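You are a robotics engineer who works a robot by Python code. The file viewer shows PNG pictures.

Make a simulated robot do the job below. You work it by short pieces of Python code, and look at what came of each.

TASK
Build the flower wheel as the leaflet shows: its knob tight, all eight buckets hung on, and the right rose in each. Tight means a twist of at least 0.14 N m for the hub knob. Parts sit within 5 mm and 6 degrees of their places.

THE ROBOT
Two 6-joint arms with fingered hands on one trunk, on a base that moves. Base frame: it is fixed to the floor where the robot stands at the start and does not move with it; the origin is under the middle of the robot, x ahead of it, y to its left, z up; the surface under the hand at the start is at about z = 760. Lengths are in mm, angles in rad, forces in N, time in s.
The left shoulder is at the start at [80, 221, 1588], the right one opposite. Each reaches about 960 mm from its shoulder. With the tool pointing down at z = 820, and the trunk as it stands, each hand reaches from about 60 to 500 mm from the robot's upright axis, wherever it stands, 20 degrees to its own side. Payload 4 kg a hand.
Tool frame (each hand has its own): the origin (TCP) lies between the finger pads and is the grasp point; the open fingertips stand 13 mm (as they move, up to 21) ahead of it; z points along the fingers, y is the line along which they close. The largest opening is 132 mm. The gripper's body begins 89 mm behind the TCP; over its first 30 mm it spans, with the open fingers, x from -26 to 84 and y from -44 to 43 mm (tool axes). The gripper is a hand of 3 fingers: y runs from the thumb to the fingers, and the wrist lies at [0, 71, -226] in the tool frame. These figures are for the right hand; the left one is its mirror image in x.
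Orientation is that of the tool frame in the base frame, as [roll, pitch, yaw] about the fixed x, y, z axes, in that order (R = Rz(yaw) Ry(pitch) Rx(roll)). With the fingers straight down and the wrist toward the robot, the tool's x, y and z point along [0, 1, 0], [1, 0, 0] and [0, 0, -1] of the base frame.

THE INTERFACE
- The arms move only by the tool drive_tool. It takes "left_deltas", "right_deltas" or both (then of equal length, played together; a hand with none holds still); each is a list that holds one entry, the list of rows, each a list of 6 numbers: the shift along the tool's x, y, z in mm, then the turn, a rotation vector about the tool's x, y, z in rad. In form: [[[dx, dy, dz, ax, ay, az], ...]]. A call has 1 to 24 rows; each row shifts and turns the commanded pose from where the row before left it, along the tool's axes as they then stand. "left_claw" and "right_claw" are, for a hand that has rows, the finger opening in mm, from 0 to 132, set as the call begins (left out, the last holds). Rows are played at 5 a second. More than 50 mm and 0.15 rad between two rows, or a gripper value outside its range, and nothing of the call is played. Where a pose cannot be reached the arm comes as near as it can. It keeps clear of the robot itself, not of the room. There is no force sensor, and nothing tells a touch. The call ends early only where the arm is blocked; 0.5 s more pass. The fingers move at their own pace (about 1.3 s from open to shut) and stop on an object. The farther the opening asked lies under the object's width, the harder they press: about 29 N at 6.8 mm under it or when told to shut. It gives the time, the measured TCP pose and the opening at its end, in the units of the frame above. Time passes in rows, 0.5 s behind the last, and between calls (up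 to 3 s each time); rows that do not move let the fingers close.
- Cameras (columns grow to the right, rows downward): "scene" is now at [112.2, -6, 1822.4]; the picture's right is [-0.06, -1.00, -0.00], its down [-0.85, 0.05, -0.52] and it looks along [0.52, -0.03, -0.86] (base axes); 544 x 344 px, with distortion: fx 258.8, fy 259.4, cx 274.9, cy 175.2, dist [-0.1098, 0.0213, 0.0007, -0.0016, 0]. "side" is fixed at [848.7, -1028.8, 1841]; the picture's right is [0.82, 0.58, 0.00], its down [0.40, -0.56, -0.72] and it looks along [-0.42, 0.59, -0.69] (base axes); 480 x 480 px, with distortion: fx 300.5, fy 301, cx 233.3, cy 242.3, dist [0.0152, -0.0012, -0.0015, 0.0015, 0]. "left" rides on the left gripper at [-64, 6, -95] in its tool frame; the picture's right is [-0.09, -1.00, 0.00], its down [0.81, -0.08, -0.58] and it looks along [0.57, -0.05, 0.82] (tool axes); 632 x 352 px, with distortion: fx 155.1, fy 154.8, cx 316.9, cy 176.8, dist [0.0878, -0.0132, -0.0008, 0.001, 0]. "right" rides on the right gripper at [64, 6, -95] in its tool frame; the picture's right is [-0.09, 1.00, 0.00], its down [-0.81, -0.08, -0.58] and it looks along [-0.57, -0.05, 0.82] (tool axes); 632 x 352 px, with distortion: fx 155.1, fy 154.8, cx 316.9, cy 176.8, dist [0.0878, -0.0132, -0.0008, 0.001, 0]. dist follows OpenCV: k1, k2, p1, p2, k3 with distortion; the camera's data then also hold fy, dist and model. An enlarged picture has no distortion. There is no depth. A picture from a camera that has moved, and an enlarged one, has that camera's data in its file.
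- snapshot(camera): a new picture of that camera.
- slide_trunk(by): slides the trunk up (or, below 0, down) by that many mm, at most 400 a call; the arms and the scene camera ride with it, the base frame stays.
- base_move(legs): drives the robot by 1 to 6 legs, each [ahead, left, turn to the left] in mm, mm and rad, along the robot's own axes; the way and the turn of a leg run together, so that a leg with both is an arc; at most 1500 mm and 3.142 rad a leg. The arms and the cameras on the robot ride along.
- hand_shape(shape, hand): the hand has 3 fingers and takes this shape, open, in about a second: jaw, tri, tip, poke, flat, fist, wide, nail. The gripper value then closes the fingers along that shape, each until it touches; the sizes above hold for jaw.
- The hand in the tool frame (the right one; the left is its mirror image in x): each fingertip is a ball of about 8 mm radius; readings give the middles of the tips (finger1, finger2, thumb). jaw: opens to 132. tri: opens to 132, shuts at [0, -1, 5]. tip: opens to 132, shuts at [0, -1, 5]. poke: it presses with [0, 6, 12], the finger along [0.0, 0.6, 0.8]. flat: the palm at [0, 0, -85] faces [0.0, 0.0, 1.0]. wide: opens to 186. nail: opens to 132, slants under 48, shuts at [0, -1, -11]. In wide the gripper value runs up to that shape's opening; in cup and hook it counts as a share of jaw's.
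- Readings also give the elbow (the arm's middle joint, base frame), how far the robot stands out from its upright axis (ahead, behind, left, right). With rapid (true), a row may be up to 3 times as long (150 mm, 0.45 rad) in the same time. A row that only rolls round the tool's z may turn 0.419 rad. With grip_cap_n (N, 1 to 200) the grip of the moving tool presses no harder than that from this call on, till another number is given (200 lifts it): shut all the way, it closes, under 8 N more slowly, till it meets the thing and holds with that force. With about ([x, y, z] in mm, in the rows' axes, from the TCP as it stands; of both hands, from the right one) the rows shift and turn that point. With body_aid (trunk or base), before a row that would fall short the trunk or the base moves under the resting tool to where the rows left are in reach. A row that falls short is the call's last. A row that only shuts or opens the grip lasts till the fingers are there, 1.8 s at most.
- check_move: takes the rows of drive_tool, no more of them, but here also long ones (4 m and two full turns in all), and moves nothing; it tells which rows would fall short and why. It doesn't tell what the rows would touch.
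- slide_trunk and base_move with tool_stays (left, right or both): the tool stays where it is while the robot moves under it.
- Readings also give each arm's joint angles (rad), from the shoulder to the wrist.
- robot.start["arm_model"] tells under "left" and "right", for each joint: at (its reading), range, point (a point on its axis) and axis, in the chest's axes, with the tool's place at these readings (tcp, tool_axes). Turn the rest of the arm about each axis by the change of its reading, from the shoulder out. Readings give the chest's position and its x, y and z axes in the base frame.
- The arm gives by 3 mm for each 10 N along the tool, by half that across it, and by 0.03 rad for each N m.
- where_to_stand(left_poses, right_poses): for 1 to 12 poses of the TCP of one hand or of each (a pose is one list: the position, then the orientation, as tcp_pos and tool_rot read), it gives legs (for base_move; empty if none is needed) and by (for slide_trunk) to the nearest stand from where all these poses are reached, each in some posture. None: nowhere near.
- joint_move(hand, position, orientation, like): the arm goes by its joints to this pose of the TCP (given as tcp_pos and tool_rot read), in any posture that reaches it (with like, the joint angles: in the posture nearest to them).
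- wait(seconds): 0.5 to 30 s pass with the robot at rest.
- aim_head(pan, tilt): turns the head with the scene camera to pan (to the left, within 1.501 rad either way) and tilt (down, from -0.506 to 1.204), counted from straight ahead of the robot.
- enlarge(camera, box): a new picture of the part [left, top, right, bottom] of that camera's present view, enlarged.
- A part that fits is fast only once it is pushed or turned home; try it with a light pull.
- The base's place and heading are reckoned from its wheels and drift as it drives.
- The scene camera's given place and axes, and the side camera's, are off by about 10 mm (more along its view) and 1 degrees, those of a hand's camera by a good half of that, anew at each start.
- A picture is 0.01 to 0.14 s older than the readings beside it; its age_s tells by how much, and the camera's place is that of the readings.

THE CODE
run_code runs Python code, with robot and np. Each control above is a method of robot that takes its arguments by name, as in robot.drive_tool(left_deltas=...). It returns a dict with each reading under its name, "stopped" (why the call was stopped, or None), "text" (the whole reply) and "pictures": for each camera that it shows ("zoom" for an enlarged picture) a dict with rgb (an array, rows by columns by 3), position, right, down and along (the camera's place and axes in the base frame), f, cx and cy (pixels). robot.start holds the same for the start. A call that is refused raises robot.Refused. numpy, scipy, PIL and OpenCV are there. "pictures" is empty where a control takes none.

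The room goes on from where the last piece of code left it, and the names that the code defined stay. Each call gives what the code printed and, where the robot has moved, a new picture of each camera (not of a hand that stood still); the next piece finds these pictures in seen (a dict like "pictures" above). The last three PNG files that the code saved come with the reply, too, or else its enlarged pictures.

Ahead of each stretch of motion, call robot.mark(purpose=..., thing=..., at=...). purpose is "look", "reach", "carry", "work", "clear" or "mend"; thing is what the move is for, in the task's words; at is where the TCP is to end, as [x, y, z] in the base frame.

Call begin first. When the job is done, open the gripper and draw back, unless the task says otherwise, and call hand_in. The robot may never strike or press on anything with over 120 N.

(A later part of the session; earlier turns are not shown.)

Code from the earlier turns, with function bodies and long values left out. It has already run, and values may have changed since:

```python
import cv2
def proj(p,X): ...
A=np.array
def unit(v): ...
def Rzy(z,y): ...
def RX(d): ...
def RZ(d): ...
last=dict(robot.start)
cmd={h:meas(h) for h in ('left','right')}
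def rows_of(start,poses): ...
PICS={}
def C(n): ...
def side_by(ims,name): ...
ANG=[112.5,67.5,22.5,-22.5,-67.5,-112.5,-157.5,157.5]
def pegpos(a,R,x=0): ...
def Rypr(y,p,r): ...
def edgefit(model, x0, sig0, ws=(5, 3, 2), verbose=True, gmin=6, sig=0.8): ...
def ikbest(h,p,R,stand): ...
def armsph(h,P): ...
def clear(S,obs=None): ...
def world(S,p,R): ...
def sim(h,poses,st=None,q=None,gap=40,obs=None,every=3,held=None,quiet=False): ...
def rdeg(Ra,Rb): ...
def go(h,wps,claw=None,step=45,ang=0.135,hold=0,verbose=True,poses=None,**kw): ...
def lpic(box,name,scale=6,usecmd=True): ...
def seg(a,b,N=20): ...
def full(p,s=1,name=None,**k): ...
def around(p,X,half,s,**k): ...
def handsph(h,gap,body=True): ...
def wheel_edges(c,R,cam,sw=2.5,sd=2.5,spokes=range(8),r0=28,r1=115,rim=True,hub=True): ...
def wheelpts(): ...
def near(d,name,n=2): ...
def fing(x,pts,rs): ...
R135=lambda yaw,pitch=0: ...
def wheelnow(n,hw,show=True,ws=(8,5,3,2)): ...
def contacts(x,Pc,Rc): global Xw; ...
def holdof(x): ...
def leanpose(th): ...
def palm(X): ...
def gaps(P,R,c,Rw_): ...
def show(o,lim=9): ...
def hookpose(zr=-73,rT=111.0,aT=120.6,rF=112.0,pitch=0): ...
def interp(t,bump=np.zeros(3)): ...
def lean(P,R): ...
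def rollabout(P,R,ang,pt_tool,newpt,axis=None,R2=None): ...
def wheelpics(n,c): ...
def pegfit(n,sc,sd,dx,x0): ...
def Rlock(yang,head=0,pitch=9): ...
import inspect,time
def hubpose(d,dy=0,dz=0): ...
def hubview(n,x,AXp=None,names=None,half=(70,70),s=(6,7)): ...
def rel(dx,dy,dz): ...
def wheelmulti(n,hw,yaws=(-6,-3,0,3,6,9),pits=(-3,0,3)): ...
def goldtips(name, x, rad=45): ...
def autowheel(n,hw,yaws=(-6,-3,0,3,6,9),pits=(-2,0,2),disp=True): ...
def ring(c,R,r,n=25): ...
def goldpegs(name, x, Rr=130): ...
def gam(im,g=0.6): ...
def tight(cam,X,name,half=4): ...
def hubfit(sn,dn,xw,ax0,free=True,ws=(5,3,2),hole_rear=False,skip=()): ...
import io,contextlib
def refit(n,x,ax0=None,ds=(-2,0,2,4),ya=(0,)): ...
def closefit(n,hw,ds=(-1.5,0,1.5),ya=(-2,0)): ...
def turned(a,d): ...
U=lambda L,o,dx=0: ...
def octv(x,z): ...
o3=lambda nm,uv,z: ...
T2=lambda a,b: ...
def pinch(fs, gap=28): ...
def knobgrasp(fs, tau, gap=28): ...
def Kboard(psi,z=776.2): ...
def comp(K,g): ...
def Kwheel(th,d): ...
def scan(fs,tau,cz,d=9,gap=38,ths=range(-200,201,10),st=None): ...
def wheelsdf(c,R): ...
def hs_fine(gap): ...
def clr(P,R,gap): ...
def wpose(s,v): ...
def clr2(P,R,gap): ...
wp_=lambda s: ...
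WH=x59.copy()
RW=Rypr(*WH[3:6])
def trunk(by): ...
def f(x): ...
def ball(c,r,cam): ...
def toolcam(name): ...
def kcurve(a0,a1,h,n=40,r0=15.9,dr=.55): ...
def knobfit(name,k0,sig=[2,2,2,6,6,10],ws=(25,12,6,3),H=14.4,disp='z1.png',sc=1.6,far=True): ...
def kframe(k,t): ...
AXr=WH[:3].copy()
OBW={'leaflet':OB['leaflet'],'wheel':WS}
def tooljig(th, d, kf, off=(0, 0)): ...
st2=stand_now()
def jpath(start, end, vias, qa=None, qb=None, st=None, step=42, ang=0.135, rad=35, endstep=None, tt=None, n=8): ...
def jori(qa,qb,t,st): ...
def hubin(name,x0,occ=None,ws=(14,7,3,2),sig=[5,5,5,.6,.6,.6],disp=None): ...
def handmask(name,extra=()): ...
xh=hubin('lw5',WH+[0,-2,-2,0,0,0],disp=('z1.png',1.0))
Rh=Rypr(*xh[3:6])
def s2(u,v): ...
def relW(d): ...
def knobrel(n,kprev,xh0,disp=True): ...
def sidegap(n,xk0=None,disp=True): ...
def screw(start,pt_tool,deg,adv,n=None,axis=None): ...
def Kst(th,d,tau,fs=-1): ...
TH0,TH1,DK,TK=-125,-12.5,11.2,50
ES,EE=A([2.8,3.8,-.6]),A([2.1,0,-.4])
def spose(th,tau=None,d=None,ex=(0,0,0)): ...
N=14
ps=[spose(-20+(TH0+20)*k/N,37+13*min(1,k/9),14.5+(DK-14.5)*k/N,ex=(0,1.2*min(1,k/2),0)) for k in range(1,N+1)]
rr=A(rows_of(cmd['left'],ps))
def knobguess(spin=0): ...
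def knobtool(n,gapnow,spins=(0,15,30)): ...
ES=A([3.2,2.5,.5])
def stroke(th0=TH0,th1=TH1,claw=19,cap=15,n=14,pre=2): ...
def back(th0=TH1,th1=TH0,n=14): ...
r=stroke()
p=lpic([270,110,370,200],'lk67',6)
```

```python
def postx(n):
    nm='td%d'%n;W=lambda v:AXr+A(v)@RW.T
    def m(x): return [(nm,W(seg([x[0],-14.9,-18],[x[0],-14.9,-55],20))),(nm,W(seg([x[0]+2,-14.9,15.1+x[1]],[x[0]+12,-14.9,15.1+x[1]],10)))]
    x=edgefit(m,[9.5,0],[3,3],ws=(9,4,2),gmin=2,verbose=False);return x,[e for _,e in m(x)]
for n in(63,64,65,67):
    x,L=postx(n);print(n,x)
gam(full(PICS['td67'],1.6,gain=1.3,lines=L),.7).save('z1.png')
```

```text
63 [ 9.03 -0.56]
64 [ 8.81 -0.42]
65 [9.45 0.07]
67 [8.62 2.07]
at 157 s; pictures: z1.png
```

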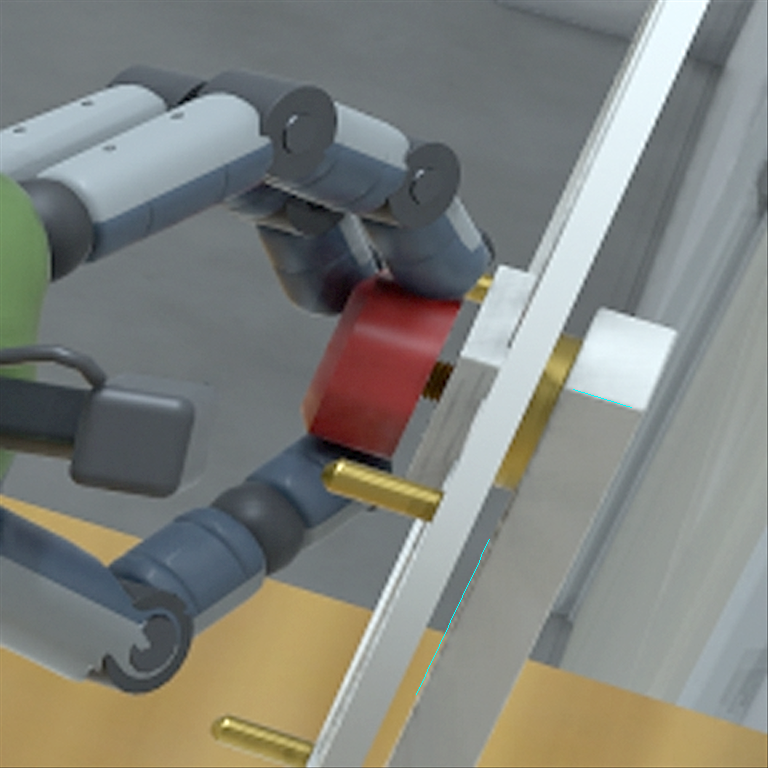

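```python
EE=A([2.1,0.3,1.7])
def prog(n):
    xk,xhub=sidegap(n);x,_=postx(n);print('   knob to post %.2f  post x %.2f  up %.2f'%(x[0]-xk,x[0],x[1]));return xhub-xk,x
back();x,_=postx((tight('side',AXr+[-18,0,0],'td68'),68)[1]);print('post free',x)
p=lpic([270,110,370,200],'lk68',6)
stroke();prog(69);p2=lpic([270,110,370,200],'lk69',6)
back();stroke();prog(70);p3=lpic([270,110,370,200],'lk70',6)
side_by([gam(full(q_,.8,gain=1.4),.8) for q_ in(p,p2,p3)],'z1.png')
```

```text
left cmd [777.47 337.56 990.76] err [ 2.97  2.24 -0.66] rot err [ 0.05 -0.18 -0.07] gap 39.9 t 159.9 chest z 1483.4
post free [ 9.01 -0.52]
left cmd [778.47 341.15 987.65] err [2.38 0.35 0.15] rot err [ 0.22 -0.16  0.14] gap 25.6 t 164.2 chest z 1483.6
[[-11.8, 21.6, 5.3], [11.8, 12.2, 2.7], [0.2, -18.9, 3.0]]
knob face x -11.20 [-11.2 -11.3 -11.2 -11.1 -11.2  -8.9 -10.8 -11.3 -11.3 -11.5] hub face x -8.29 gap 2.91
   knob to post 20.79  post x 9.59  up -1.09
left cmd [777.47 337.56 990.76] err [2.97 1.74 0.34] rot err [0.18 0.08 0.15] gap 39.0 t 167.6 chest z 1484.1
left cmd [778.47 341.15 987.65] err [3.39 1.85 0.95] rot err [-0.08 -0.22 -0.01] gap 22.8 t 172.6 chest z 1482.9
[[-11.9, 19.4, 6.0], [12.3, 12.0, 3.2], [-0.5, -20.4, 3.7]]
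knob face x -10.48 [-10.5 -10.5 -10.5 -10.5 -10.3  -8.5 -10.5 -10.6 -10.8 -10.9] hub face x -7.92 gap 2.56
   knob to post 20.14  post x 9.67  up 0.07
at 173 s; pictures: scene, left, side, z2.png, z1.png
```

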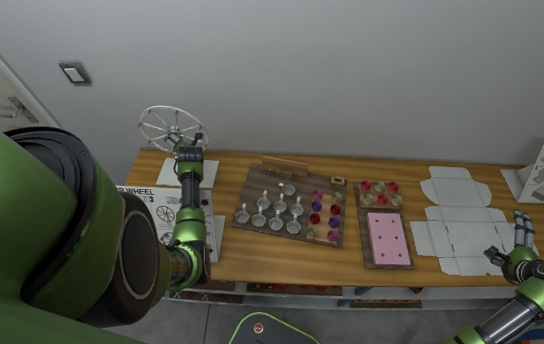

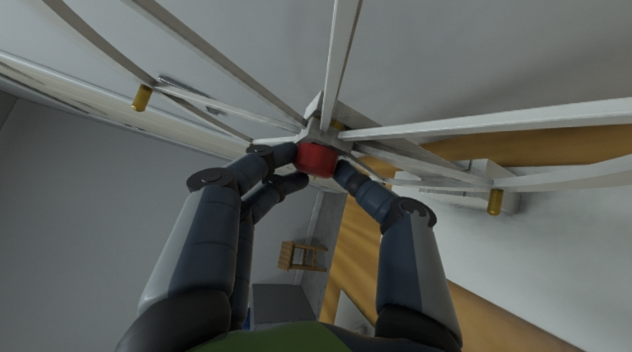

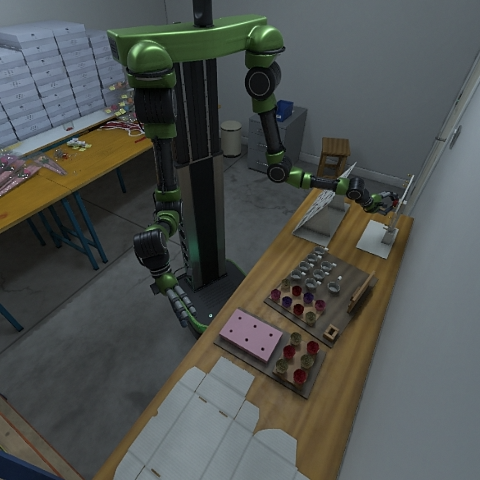

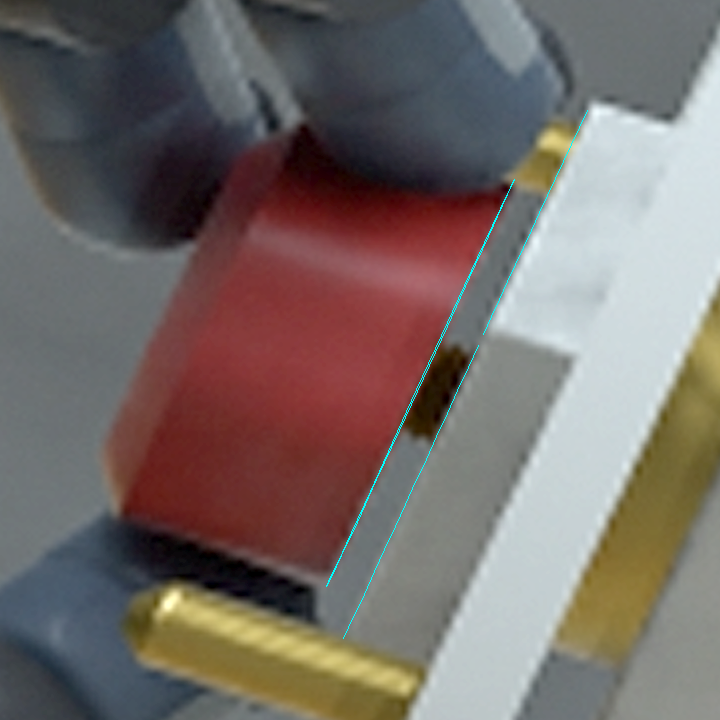

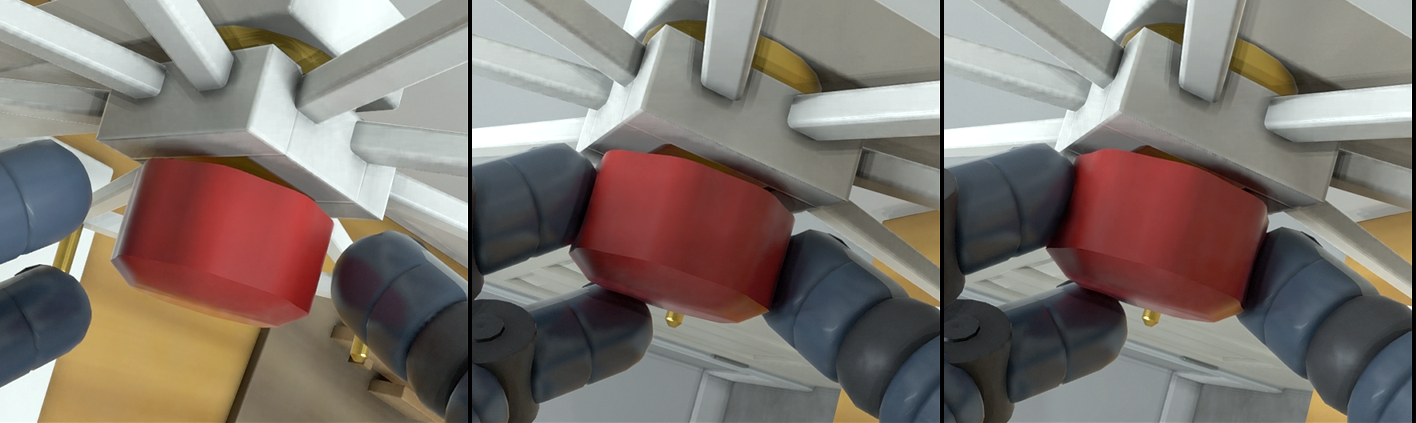

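```python
tight('scene',AXr+[-22,0,0],'ts70');P,R=cmd['left'];t=A(last['left_fingertips'])
gam(around('ts70',AXr+[-22,0,0],130,3.5,gain=1.3),.8).save('z1.png')
lpic([60,20,600,300],'lw70',2.5);c,F=pinch(-1,29);ax=knobgrasp(-1,TK,29)[1].T@[0,0,1];handmask('lw70',[np.r_[c,17]])
def hubin2(name,x0,ws=(12,6,3,2),sig=[5,5,5,.6,.6,.6],disp=None):
    cam=C(name)['position']
    def m(x):
        c,R=A(x[:3]),Rypr(*x[3:6]);W=lambda v:c+A(v)@R.T;E=[];o=R.T@(cam-c)
        for k in range(4):
            Q=RX(90*k);E+=[W(seg([-9,-15,17.05],[-9,15,17.05],14)@Q.T)]
        E+=wheel_edges(c,R,cam,2.5,2.5,r0=26,r1=110,rim=False,hub=False)
        for a in ANG:
            u=pegpos(a,130);n=unit(np.cross([1,0,0],o-u))
            for sg in(1,-1): E.append(W(seg(u+[-5,0,0]+sg*2.95*n,u+[-17,0,0]+sg*2.95*n,10)))
        ok=lambda e:((e-cam)@C(name)['along']>15).all()
        return [(name,e) for e in E if ok(e)]
    keep=len(m(x0));x=edgefit(m,x0,sig,ws=ws,gmin=3,sig=1.)
    if disp: gam(full(PICS[name],disp[1],gain=1.2,lines=[e for _,e in m(x)]),.9).save(disp[0])
    return x
xh=hubin2('lw70',WH+[-1,0,0,0,0,0],disp=('z2.png',1.1));P,R=toolcam('lw70');Rh=Rypr(*xh[3:6]);print('tips in hub frame',((P+t@R.T-xh[:3])@Rh).round(1))
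```

```text
(np.float64(148.0), np.float64(38.0), np.float64(408.0), np.float64(298.0))
Traceback (most recent call last):
  File "code169", line 19, in <module>
    xh=hubin2('lw70',WH+[-1,0,0,0,0,0],disp=('z2.png',1.1));P,R=toolcam('lw70');Rh=Rypr(*xh[3:6]);print('tips in hub frame',((P+t@R.T-xh[:3])@Rh).round(1))
  File "code169", line 16, in hubin2
    keep=len(m(x0));x=edgefit(m,x0,sig,ws=ws,gmin=3,sig=1.)
                      ~~~~~~~^^^^^^^^^^^^^^^^^^^^^^^^^^^^^^
  File "code21", line 12, in edgefit
    s=least_squares(f,x,loss='cauchy',f_scale=1.5,x_scale='jac');x=s.x
ValueError: could not broadcast input array from shape (6,) into shape (426,)
at 173 s; pictures: z1.png
```

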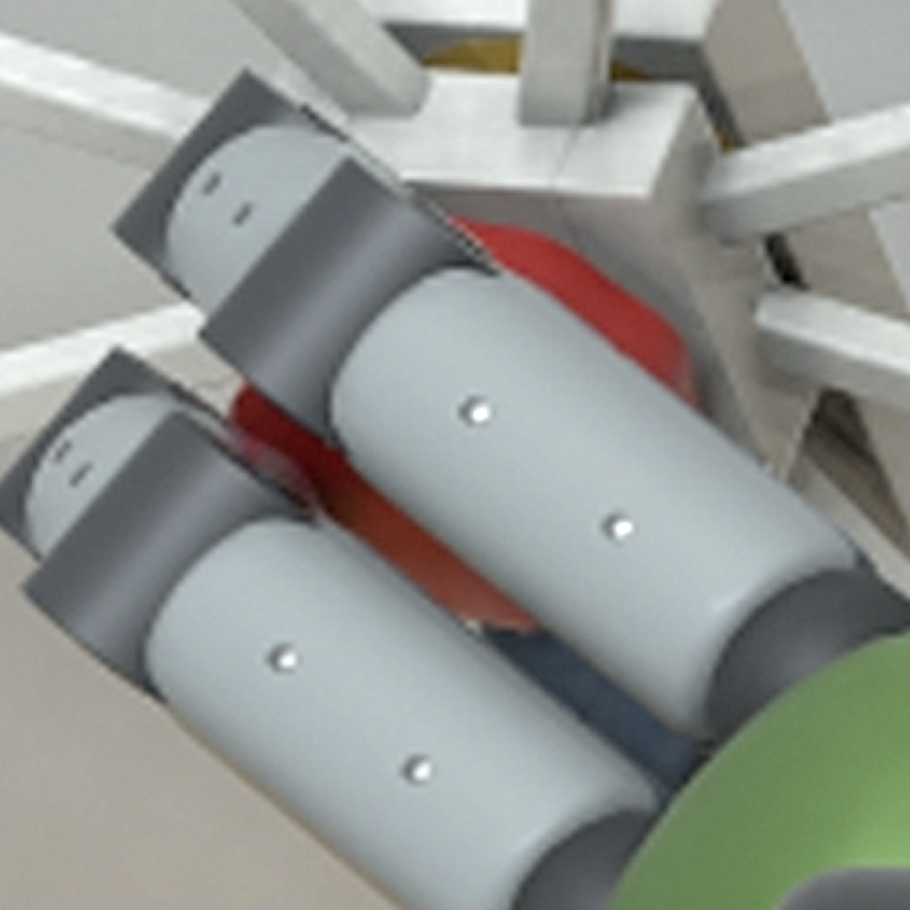

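```python
def hubin2(name,x0,ws=(12,6,3,2),sig=[5,5,5,.6,.6,.6],disp=None):
    cam=C(name)['position'];al=C(name)['along']
    def m0(x):
        c,R=A(x[:3]),Rypr(*x[3:6]);W=lambda v:c+A(v)@R.T;E=[];o=Rypr(*x0[3:6]).T@(cam-x0[:3])
        for k in range(4):
            Q=RX(90*k);E+=[W(seg([-9,-15,17.05],[-9,15,17.05],14)@Q.T)]
        for a in ANG:
            u=pegpos(a,1);tt=np.cross([1,0,0],u);ot=o@tt
            for sg in(1,-1):
                xx=2.1 if sg*ot>2.5 else -2.1;E.append(W(seg(u*26+tt*sg*2.5+[xx,0,0],u*110+tt*sg*2.5+[xx,0,0],16)))
            u=u*130;n=unit(np.cross([1,0,0],o-u))
            for sg in(1,-1): E.append(W(seg(u+[-5,0,0]+sg*2.95*n,u+[-17,0,0]+sg*2.95*n,10)))
        return E
    H,Wd=PICS[name]['rgb'].shape[:2];ks=[]
    for e in m0(x0):
        z=(e-cam)@al;uv=proj(C(name),e);ks.append((z>12)&(uv[:,0]>15)&(uv[:,0]<Wd-15)&(uv[:,1]>15)&(uv[:,1]<H-15))
    m=lambda x:[(name,e[k]) for e,k in zip(m0(x),ks) if k.sum()>3]
    x=edgefit(m,x0,sig,ws=ws,gmin=3,sig=1.)
    if disp: gam(full(PICS[name],disp[1],gain=1.2,lines=[e for _,e in m(x)]),.9).save(disp[0])
    return x
xh=hubin2('lw70',WH+[-1,0,0,0,0,0],disp=('z2.png',1.1));P,R=toolcam('lw70');Rh=Rypr(*xh[3:6]);tt=(P+t@R.T-xh[:3])@Rh;print('tips in hub frame',tt.round(1),'pinch centre',(tt[0]+tt[2])/2)
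```

```text
[807.91 342.3  990.18   1.62   0.12  -0.35] med 0.55 inl 168 / 384 sd [0.03 0.06 0.03 0.03 0.03 0.02]
tips in hub frame [[-18.3   5.5  19.7]
 [-36.3  14.3   4.1]
 [-19.7  -3.7 -20.7]] pinch centre [-19.03   0.9   -0.47]
at 173 s; pictures: z2.png
```

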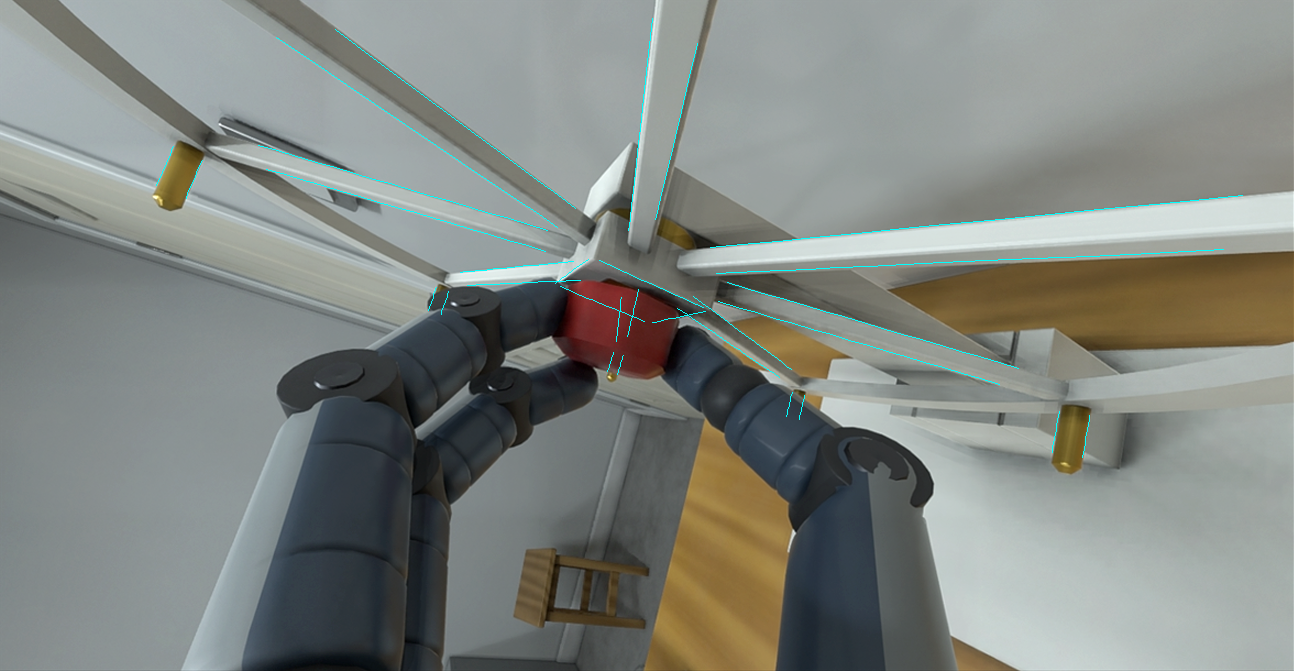

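```python
DK=11.9;ims=[]
for n in range(71,76):
    back();stroke(cap=12,pre=1);g,x=prog(n);ims.append(gam(full(lpic([270,110,370,200],'lk%d'%n,3),.9,gain=1.4),.8))
    if g<.55 or abs(x[1])>3: break
side_by(ims,'z1.png')
```

```text
left cmd [776.77 337.54 990.76] err [2.57 1.47 0.84] rot err [ 0.06 -0.1   0.3 ] gap 40.1 t 176.5 chest z 1482.9
left cmd [777.77 341.13 987.65] err [3.18 0.37 0.55] rot err [ 0.08 -0.27 -0.17] gap 23.5 t 180.8 chest z 1484.4
[[-11.5, 23.2, 5.6], [12.6, 15.2, 3.7], [-0.5, -19.7, 3.0]]
knob face x -10.60 [-10.6 -10.6 -10.6 -10.6 -10.5  -9.1 -10.5 -10.8 -10.9 -11. ] hub face x -8.35 gap 2.25
   knob to post 20.04  post x 9.44  up 0.25
left cmd [776.77 337.54 990.76] err [3.57 1.96 1.94] rot err [0.18 0.   0.19] gap 39.2 t 184.2 chest z 1483.0
left cmd [777.77 341.13 987.65] err [2.39 1.38 1.15] rot err [-0.18 -0.36  0.05] gap 22.0 t 188.4 chest z 1484.1
[[-11.5, 22.3, 6.4], [11.7, 11.0, 3.2], [0.0, -20.2, 4.4]]
knob face x -11.18 [-11.3 -11.2 -11.3 -11.2 -11.  -10.3 -11.  -11.1 -11.3 -11.5] hub face x -9.21 gap 1.96
   knob to post 20.03  post x 8.86  up 0.14
left cmd [776.77 337.54 990.76] err [ 2.57  1.27 -0.16] rot err [-0.03 -0.25  0.01] gap 39.5 t 191.8 chest z 1482.8
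left cmd [777.77 341.13 987.65] err [ 2.99  1.87 -0.15] rot err [-0.05 -0.18 -0.12] gap 23.9 t 196.1 chest z 1482.9
[[-11.1, 22.4, 4.9], [11.7, 11.7, 3.1], [-0.5, -19.8, 4.1]]
knob face x -10.50 [-10.6 -10.4 -10.5 -10.6 -10.4  -9.6 -10.5 -10.5 -10.6 -13.2] hub face x -8.94 gap 1.56
   knob to post 19.74  post x 9.24  up 0.04
left cmd [776.77 337.54 990.76] err [2.37 2.57 0.24] rot err [ 0.14 -0.03  0.23] gap 39.1 t 199.8 chest z 1483.1
left cmd [777.77 341.13 987.65] err [2.18 0.48 1.55] rot err [0.19 0.07 0.24] gap 22.4 t 204.1 chest z 1484.8
[[-12.2, 21.1, 6.6], [11.9, 9.0, 2.9], [0.4, -20.7, 3.2]]
knob face x -10.10 [-10.2 -10.1 -10.1 -10.2 -10.1  -9.4 -10.  -10.2 -10.3 -10.5] hub face x -9.01 gap 1.09
   knob to post 19.18  post x 9.08  up -0.35
left cmd [776.77 337.54 990.76] err [2.76 0.47 0.44] rot err [-0.06 -0.12  0.14] gap 41.4 t 207.4 chest z 1483.0
left cmd [777.77 341.13 987.65] err [ 3.18 -0.53  0.55] rot err [-0.19 -0.28 -0.2 ] gap 22.8 t 211.9 chest z 1482.7
[[-12.2, 22.8, 5.5], [12.2, 9.5, 2.3], [0.2, -18.5, 3.3]]
knob face x -9.33 [-9.2 -9.2 -9.4 -9.4 -9.  -8.9 -9.3 -9.4 -9.7 -9.7] hub face x -8.51 gap 0.81
   knob to post 18.80  post x 9.47  up 0.72
at 212 s; pictures: scene, side, z2.png, z1.png
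```

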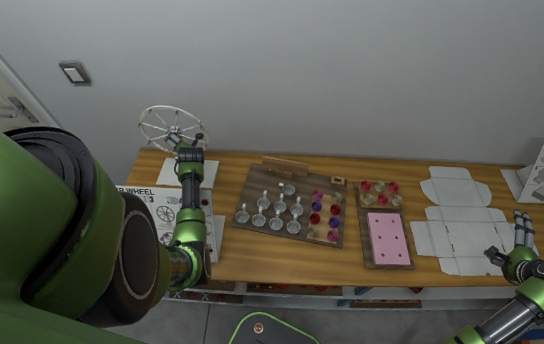

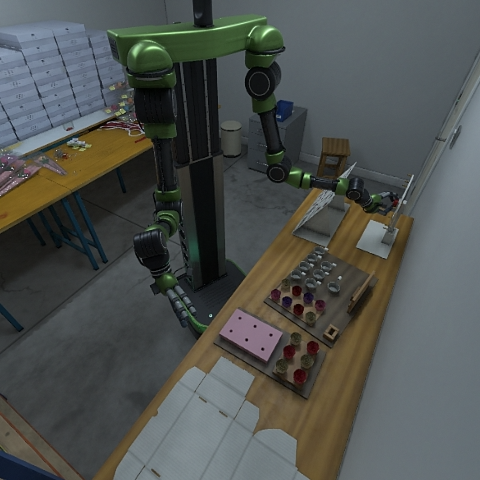

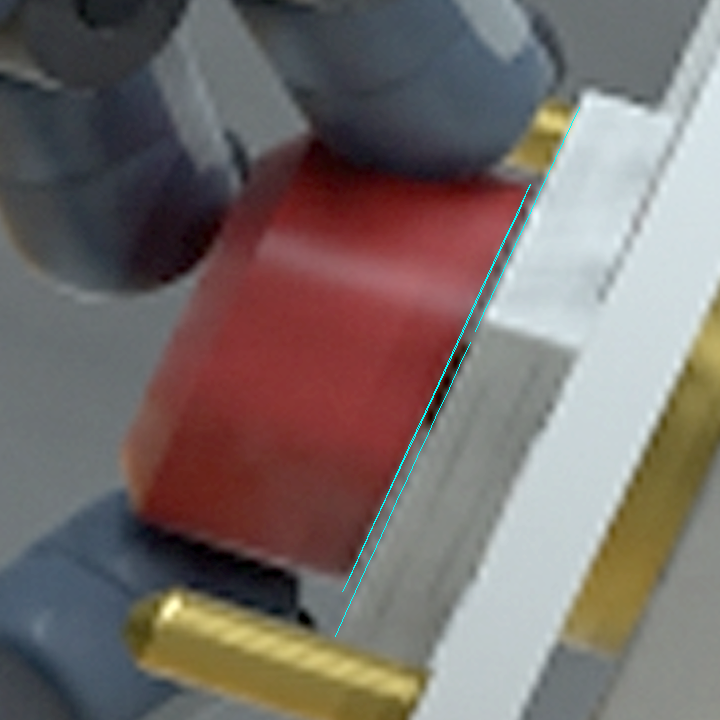

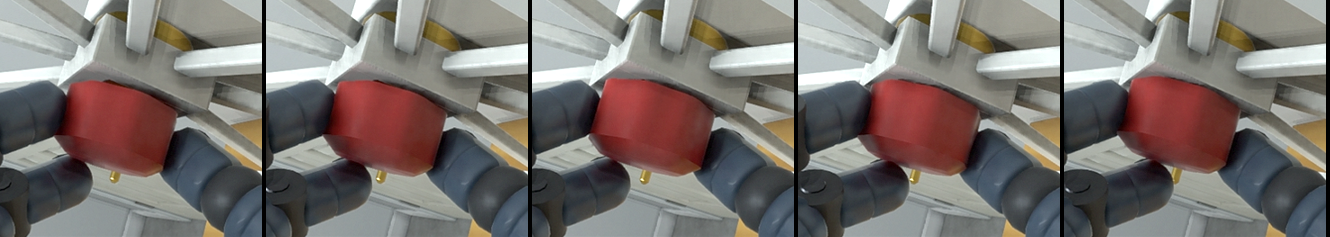

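```python
def kphase(n,disp=None):
    nm='tp%d'%n;p=tight('scene',AXr+[-18,0,0],nm);im=cv2.GaussianBlur(A(p['rgb'],np.float32),(0,0),.8)
    red=((im[...,0]-np.maximum(im[...,1],im[...,2]))/(im[...,0]+10)).astype(np.float32)
    return around(nm,AXr+[-18,0,0],75,3.6,gain=1.4)
ims=[]
with contextlib.redirect_stdout(io.StringIO()) as f0: pass
for n in(76,77):
    back();ims.append(gam(kphase(n),.8));lpic([270,110,370,200],'la%d'%n,6)
    r=stroke(cap=12,pre=1);g,x=prog(n);lpic([270,110,370,200],'lk%d'%n,6)
side_by(ims,'z1.png');side_by([gam(full(PICS[k],.6,gain=1.4),.8) for k in('la76','lk76','la77','lk77')],'z3.png')
```

```text
left cmd [776.77 337.54 990.76] err [ 3.47  2.26 -0.66] rot err [ 0.09 -0.15  0.01] gap 40.0 t 215.3 chest z 1483.4
(np.float64(196.0), np.float64(96.0), np.float64(346.0), np.float64(246.0))
left cmd [777.77 341.13 987.65] err [ 3.78 -0.33  1.15] rot err [ 0.   -0.28  0.15] gap 23.2 t 219.8 chest z 1483.7
[[-12.3, 22.4, 4.6], [11.8, 14.2, 4.0], [-0.8, -21.0, 3.9]]
knob face x -8.70 [-8.8 -8.7 -8.8 -8.7 -8.5 -8.4 -8.5 -8.7 -8.9 -9.2] hub face x -8.24 gap 0.46
   knob to post 18.10  post x 9.40  up -0.58
left cmd [776.77 337.54 990.76] err [ 4.06  0.56 -1.16] rot err [-0.17  0.09 -0.07] gap 40.1 t 223.9 chest z 1483.3
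(np.float64(196.0), np.float64(96.0), np.float64(346.0), np.float64(246.0))
left cmd [777.77 341.13 987.65] err [ 3.88 -0.13  1.35] rot err [-0.02 -0.41 -0.06] gap 23.0 t 228.0 chest z 1483.0
[[-12.2, 22.9, 6.0], [12.0, 10.0, 2.3], [-0.5, -18.4, 2.9]]
knob face x -9.35 [ -9.4  -9.4  -9.4  -9.4  -9.2  -9.2  -9.3  -9.5  -9.5 -12.3] hub face x -9.03 gap 0.32
   knob to post 18.43  post x 9.08  up 2.19
at 228 s; pictures: scene, side, z2.png, z1.png, z3.png
```

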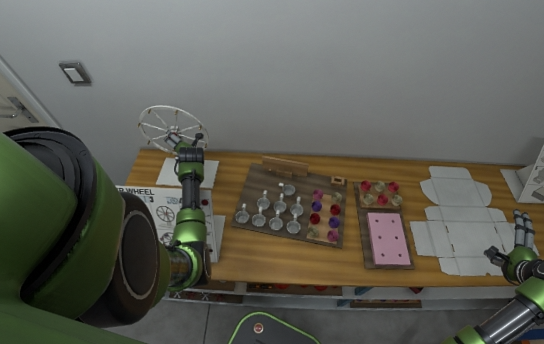

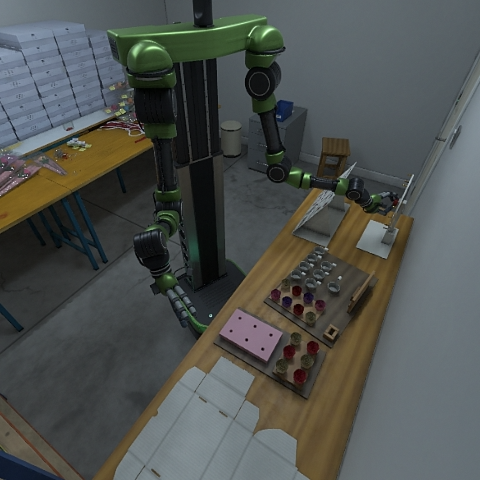

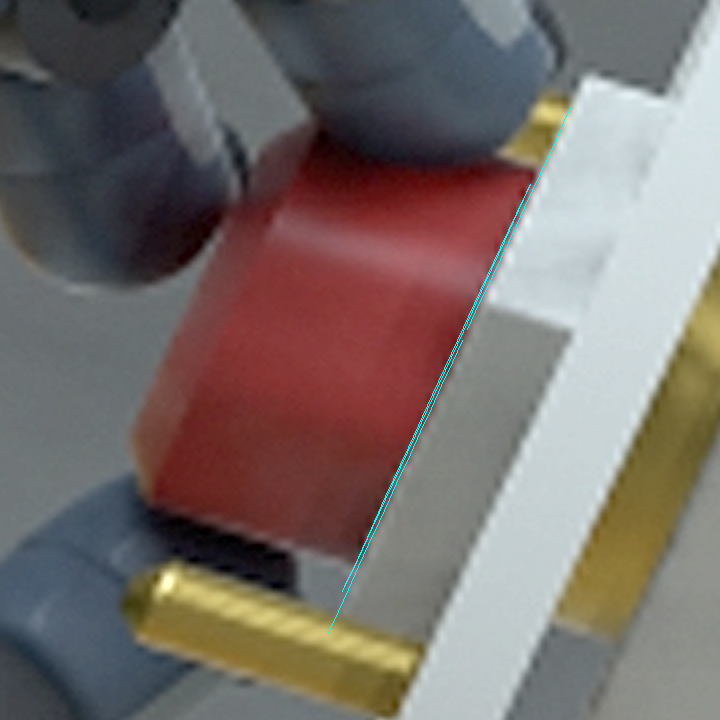

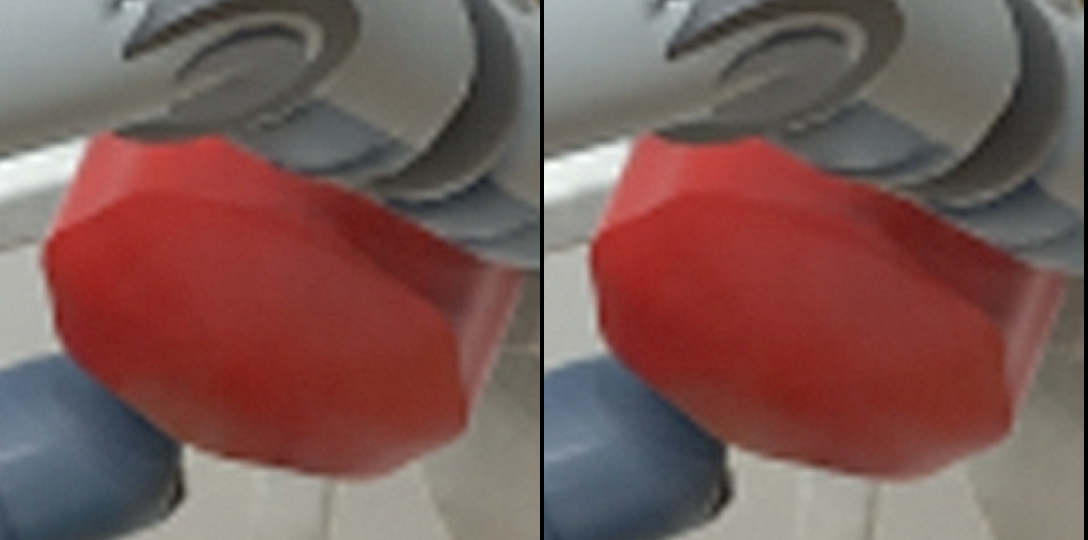

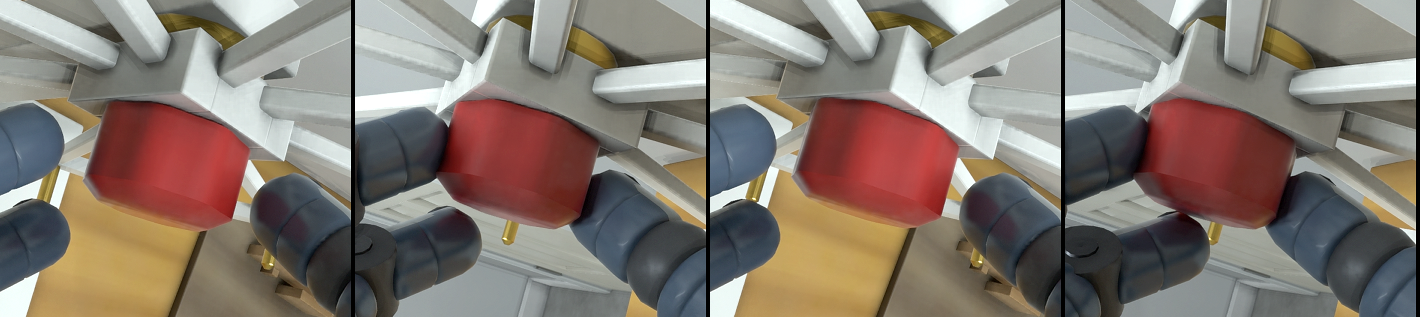

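```python
def kspin(nm,disp=True,gap=0.2):
    p=PICS[nm];c=C(nm);im=cv2.GaussianBlur(A(p['rgb'],np.float32),(0,0),.7)
    red=np.clip((im[...,0]-np.maximum(im[...,1],im[...,2]))/(im[...,0]+10)/.35,0,1).astype(np.float32)
    q=dict(p);q['rgb']=np.repeat((red*200)[...,None],3,2).astype(np.uint8);q['name']=nm+'r';PICS[nm+'r']=q
    o=RW.T@(c['position']-AXr);az=np.degrees(np.arctan2(o[2],o[1]))
    def cur(x,a0,a1,xx,n):
        a=np.radians(np.linspace(a0,a1,n));r=15.9+.55*np.cos(8*(a-np.radians(x[2])));return AXr+np.c_[np.full(n,xx),x[0]+r*np.cos(a),x[1]+r*np.sin(a)]@RW.T
    m=lambda x:[(nm+'r',cur(x,az+88,az+140,-24-gap,24)),(nm+'r',cur(x,az+215,az+272,-24-gap,24)),(nm,cur(x,az-75,az+75,-24-gap,50))]
    res=[]
    for s in range(0,45,9):
        f=io.StringIO()
        with contextlib.redirect_stdout(f): x=edgefit(m,[0,0,s],[2,2,8],ws=(6,3,2),gmin=1.5,sig=.8)
        t=f.getvalue();res.append((float(t.split('med')[1].split()[0])-.01*int(t.split('inl')[1].split()[0]),x))
    res.sort(key=lambda t:t[0]);x=res[0][1];print(nm,'spin %.1f'%(x[2]%45),'centre',x[:2].round(1),[(round(s,2),round(v[2]%45)) for s,v in res])
    with contextlib.redirect_stdout(io.StringIO()): return x[2]%45,gam(around(nm,AXr+[-18,0,0],75,3.2,gain=1.4,lines=[e for _,e in m(x)]),.8)
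back()
with contextlib.redirect_stdout(io.StringIO()): kphase(78)
x,_=postx((tight('side',AXr+[-18,0,0],'td78'),78)[1]);print('post free',x)
side_by([kspin('tp%d'%n)[1] for n in(76,77,78)],'z1.png')
```

```text
left cmd [776.77 337.54 990.76] err [3.47 1.76 0.04] rot err [ 0.16 -0.23  0.18] gap 39.6 t 231.4 chest z 1483.9
post free [ 8.92 -0.49]
tp76 spin 34.0 centre [ 0.1 -1.1] [(-0.52, 34), (-0.52, 34), (-0.52, 34), (-0.51, 34), (-0.5, 34)]
tp77 spin 36.1 centre [-0.  -1.1] [(-0.6, 36), (-0.6, 36), (-0.59, 36), (-0.59, 36), (-0.59, 36)]
tp78 spin 35.4 centre [-0.4 -0.1] [(-0.63, 35), (-0.63, 35), (-0.63, 35), (-0.62, 35), (-0.62, 35)]
at 231 s; pictures: scene, left, side, z1.png
```

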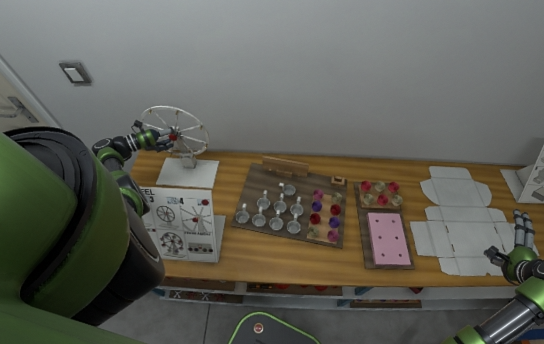

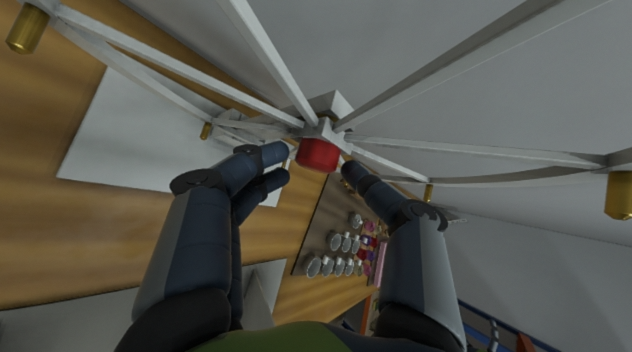

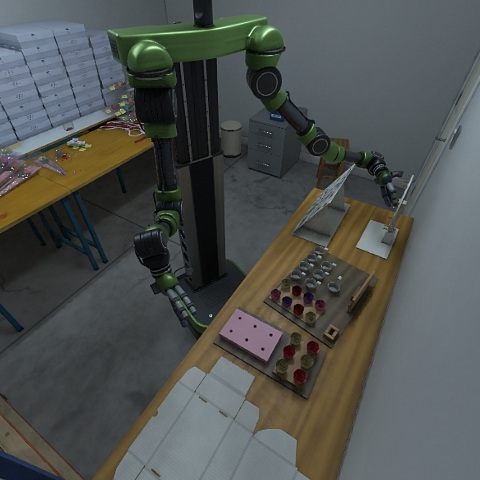

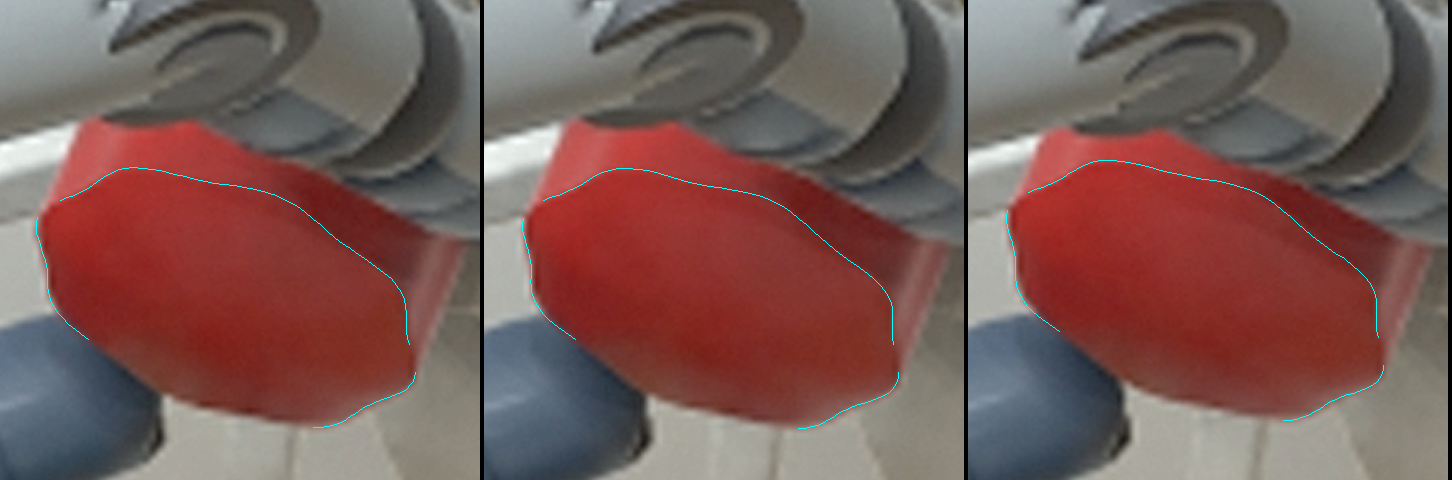

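```python
lpic([275,120,365,195],'q0',7)
r=stroke(TH0,TH0+20,cap=14,n=3,pre=2);lpic([275,120,365,195],'q1',7)
with contextlib.redirect_stdout(io.StringIO()): kphase(79)
side_by([gam(full(PICS[k],1.,gain=1.5),.8) for k in('q0','q1')],'z1.png');kspin('tp79')[1].save('z2.png')
```

```text
left cmd [776.96 337.85 990.06] err [ 3.67 -0.14  1.24] rot err [-0.18 -0.12  0.24] gap 21.5 t 233.8 chest z 1483.9
[[-12.0, 22.7, 5.3], [11.7, 8.0, 1.8], [0.1, -17.4, 3.3]]
tp79 spin 38.8 centre [0.4 0.4] [(-0.19, 39), (-0.18, 39), (-0.18, 39), (-0.18, 39), (-0.16, 39)]
at 234 s; pictures: scene, left, side, z1.png, z2.png
```

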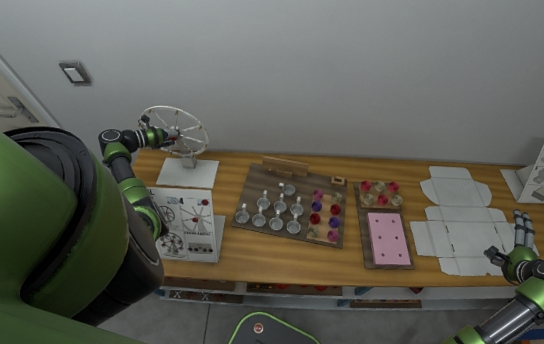

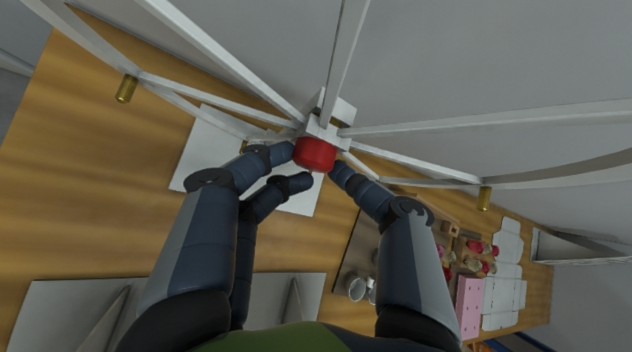

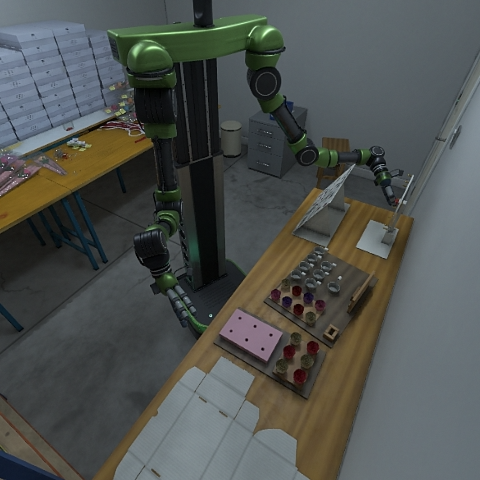

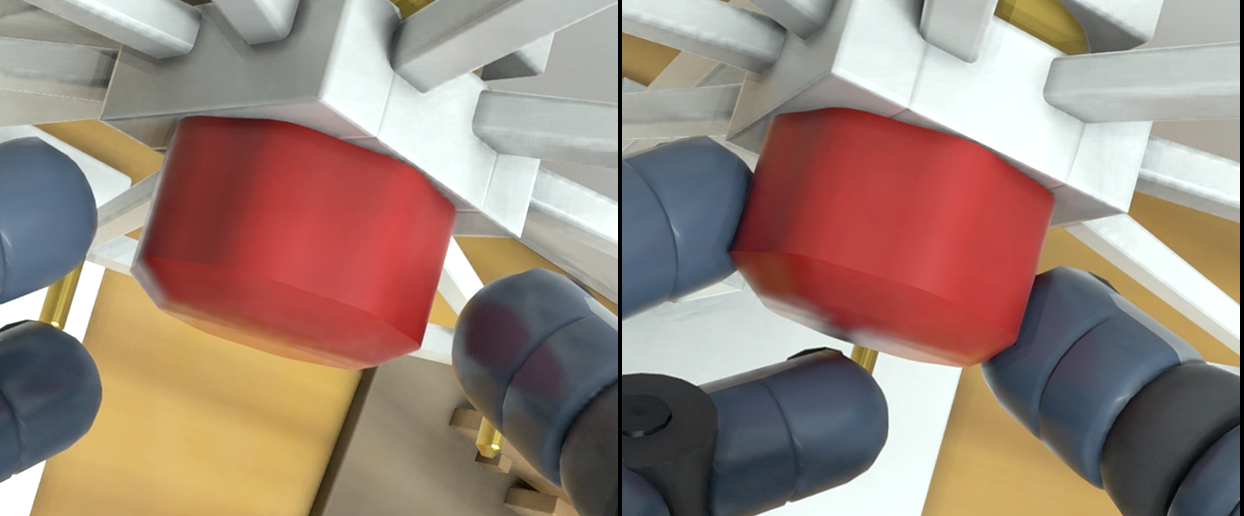

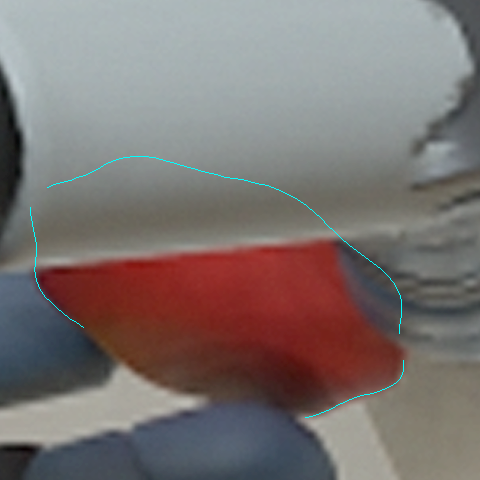

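```python
def hspin(nm,xh=None):
    # hub pose from the same picture (box edges and spoke roots), then the knob's spin on it
    c=C(nm);cam=c['position'];x0=WH.copy() if xh is None else xh
    H,Wd=PICS[nm]['rgb'].shape[:2]
    o=RW.T@(cam-AXr);az=np.degrees(np.arctan2(o[2],o[1]))
    def cur(x,a0,a1,xx,n):
        a=np.radians(np.linspace(a0,a1,n));r=15.9+.55*np.cos(8*(a-np.radians(x[3])));return x[:3]+np.c_[np.full(n,xx),r*np.cos(a),r*np.sin(a)]@RW.T
    im=cv2.GaussianBlur(A(PICS[nm]['rgb'],np.float32),(0,0),.7);red=np.clip((im[...,0]-np.maximum(im[...,1],im[...,2]))/(im[...,0]+10)/.35,0,1)
    q=dict(PICS[nm]);q['rgb']=np.repeat((red*200)[...,None],3,2).astype(np.uint8);q['name']=nm+'r';PICS[nm+'r']=q
    # start from the red blob's middle
    ys,xs=np.nonzero(red>.8);uv=proj(c,A([AXr+RW@[-18,0,0]]))[0];d=np.linalg.norm(AXr-cam)*.93/c['f'];sh=(c['right']*(xs.mean()-uv[0])+c['down']*(ys.mean()-uv[1]))*d
    m=lambda x:[(nm+'r',cur(x,az-78,az+78,-9.2,70)),(nm,cur(x,az-70,az+70,-24.2,50))]
    res=[]
    for s in range(0,45,9):
        f=io.StringIO()
        with contextlib.redirect_stdout(f): x=edgefit(m,np.r_[AXr+sh,s],[2,2,2,8],ws=(14,7,4,3),gmin=1.2,sig=1.2)
        t=f.getvalue();res.append((float(t.split('med')[1].split()[0])-.01*int(t.split('inl')[1].split()[0]),x))
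    res.sort(key=lambda t:t[0]);x=res[0][1];print(nm,'spin %.1f'%(x[3]%45),[(round(s,2),round(v[3]%45)) for s,v in res])
    return x[3]%45,gam(full(PICS[nm],1.,gain=1.5,lines=[e for _,e in m(x)]),.8)
side_by([hspin(k)[1] for k in('q0','q1')],'z1.png')
for k in('lk69','lk70','la76','lk76','la77','lk77'): hspin(k)
```

```text
q0 spin 34.4 [(-0.76, 34), (0.05, 30), (0.34, 11), (0.84, 9), (0.94, 44)]
q1 spin 26.8 [(0.35, 27), (0.45, 9), (0.61, 8), (0.66, 10), (1.12, 10)]
lk69 spin 26.4 [(0.28, 26), (0.38, 0), (0.45, 27), (0.68, 45), (0.81, 45)]
lk70 spin 34.3 [(0.23, 34), (0.49, 3), (0.61, 8), (0.87, 5), (0.9, 7)]
la76 spin 33.4 [(-0.64, 33), (-0.63, 34), (-0.61, 34), (-0.59, 33), (-0.29, 34)]
lk76 spin 43.2 [(-0.66, 43), (-0.63, 43), (-0.63, 43), (-0.36, 43), (-0.35, 43)]
la77 spin 36.0 [(-0.66, 36), (-0.66, 36), (-0.65, 36), (-0.63, 36), (-0.35, 36)]
lk77 spin 35.1 [(-0.76, 35), (-0.76, 35), (-0.75, 35), (-0.74, 35), (-0.62, 35)]
at 234 s; pictures: z1.png
```

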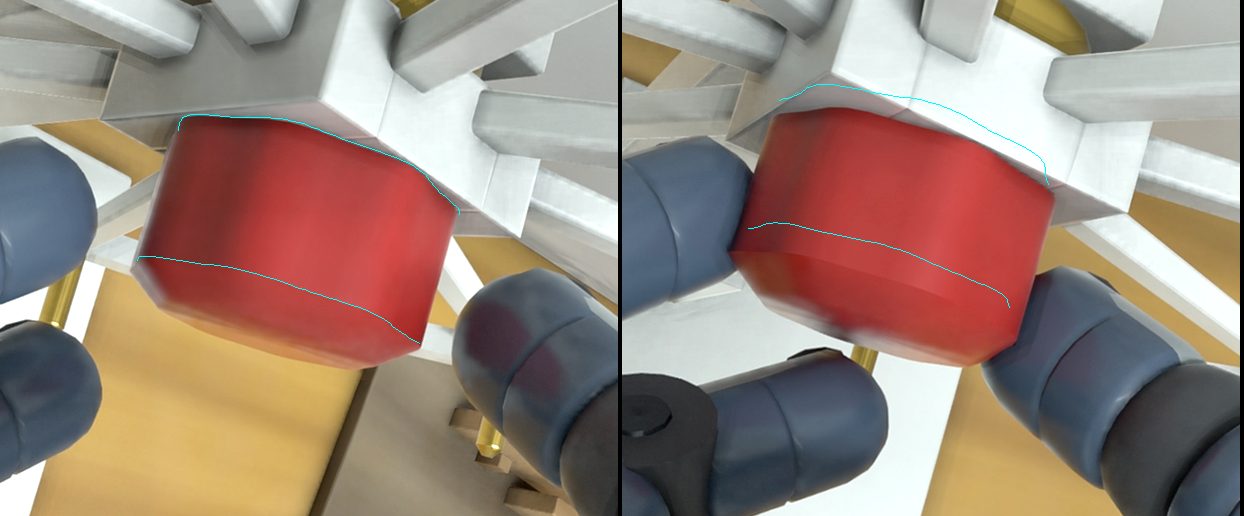

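```python
src=inspect.getsource(hspin).replace("ys,xs=np.nonzero(red>.8);","nl,lab,stt,_=cv2.connectedComponentsWithStats((red>.8).astype(np.uint8));ys,xs=np.nonzero(lab==1+np.argmax(stt[1:,4]));").replace("[-18,0,0]","[-17,0,0]").replace("ws=(14,7,4,3)","ws=(26,14,7,4,3)")
exec(src)
side_by([hspin(k)[1] for k in('q0','q1')],'z1.png')
for k in('lk69','lk70','la76','lk76','la77','lk77'): hspin(k)
```

```text
q0 spin 34.2 [(-0.66, 34), (-0.65, 34), (-0.65, 34), (-0.65, 34), (0.17, 22)]
q1 spin 40.1 [(-0.35, 40), (-0.34, 40), (-0.33, 40), (-0.32, 40), (-0.32, 40)]
lk69 spin 16.7 [(-0.93, 17), (-0.93, 17), (-0.93, 17), (-0.92, 17), (-0.92, 17)]
lk70 spin 33.2 [(-0.82, 33), (-0.82, 33), (-0.82, 33), (-0.82, 33), (-0.82, 33)]
la76 spin 20.6 [(-0.05, 21), (0.12, 21), (0.27, 33), (0.27, 33), (0.27, 33)]
lk76 spin 41.8 [(-0.29, 42), (-0.23, 42), (0.04, 43), (0.07, 43), (0.08, 43)]
la77 spin 36.8 [(-0.21, 37), (-0.19, 37), (-0.18, 37), (-0.17, 37), (0.27, 21)]
lk77 spin 34.8 [(-0.4, 35), (-0.39, 35), (-0.39, 35), (-0.37, 35), (-0.37, 35)]
at 234 s; pictures: z1.png
```

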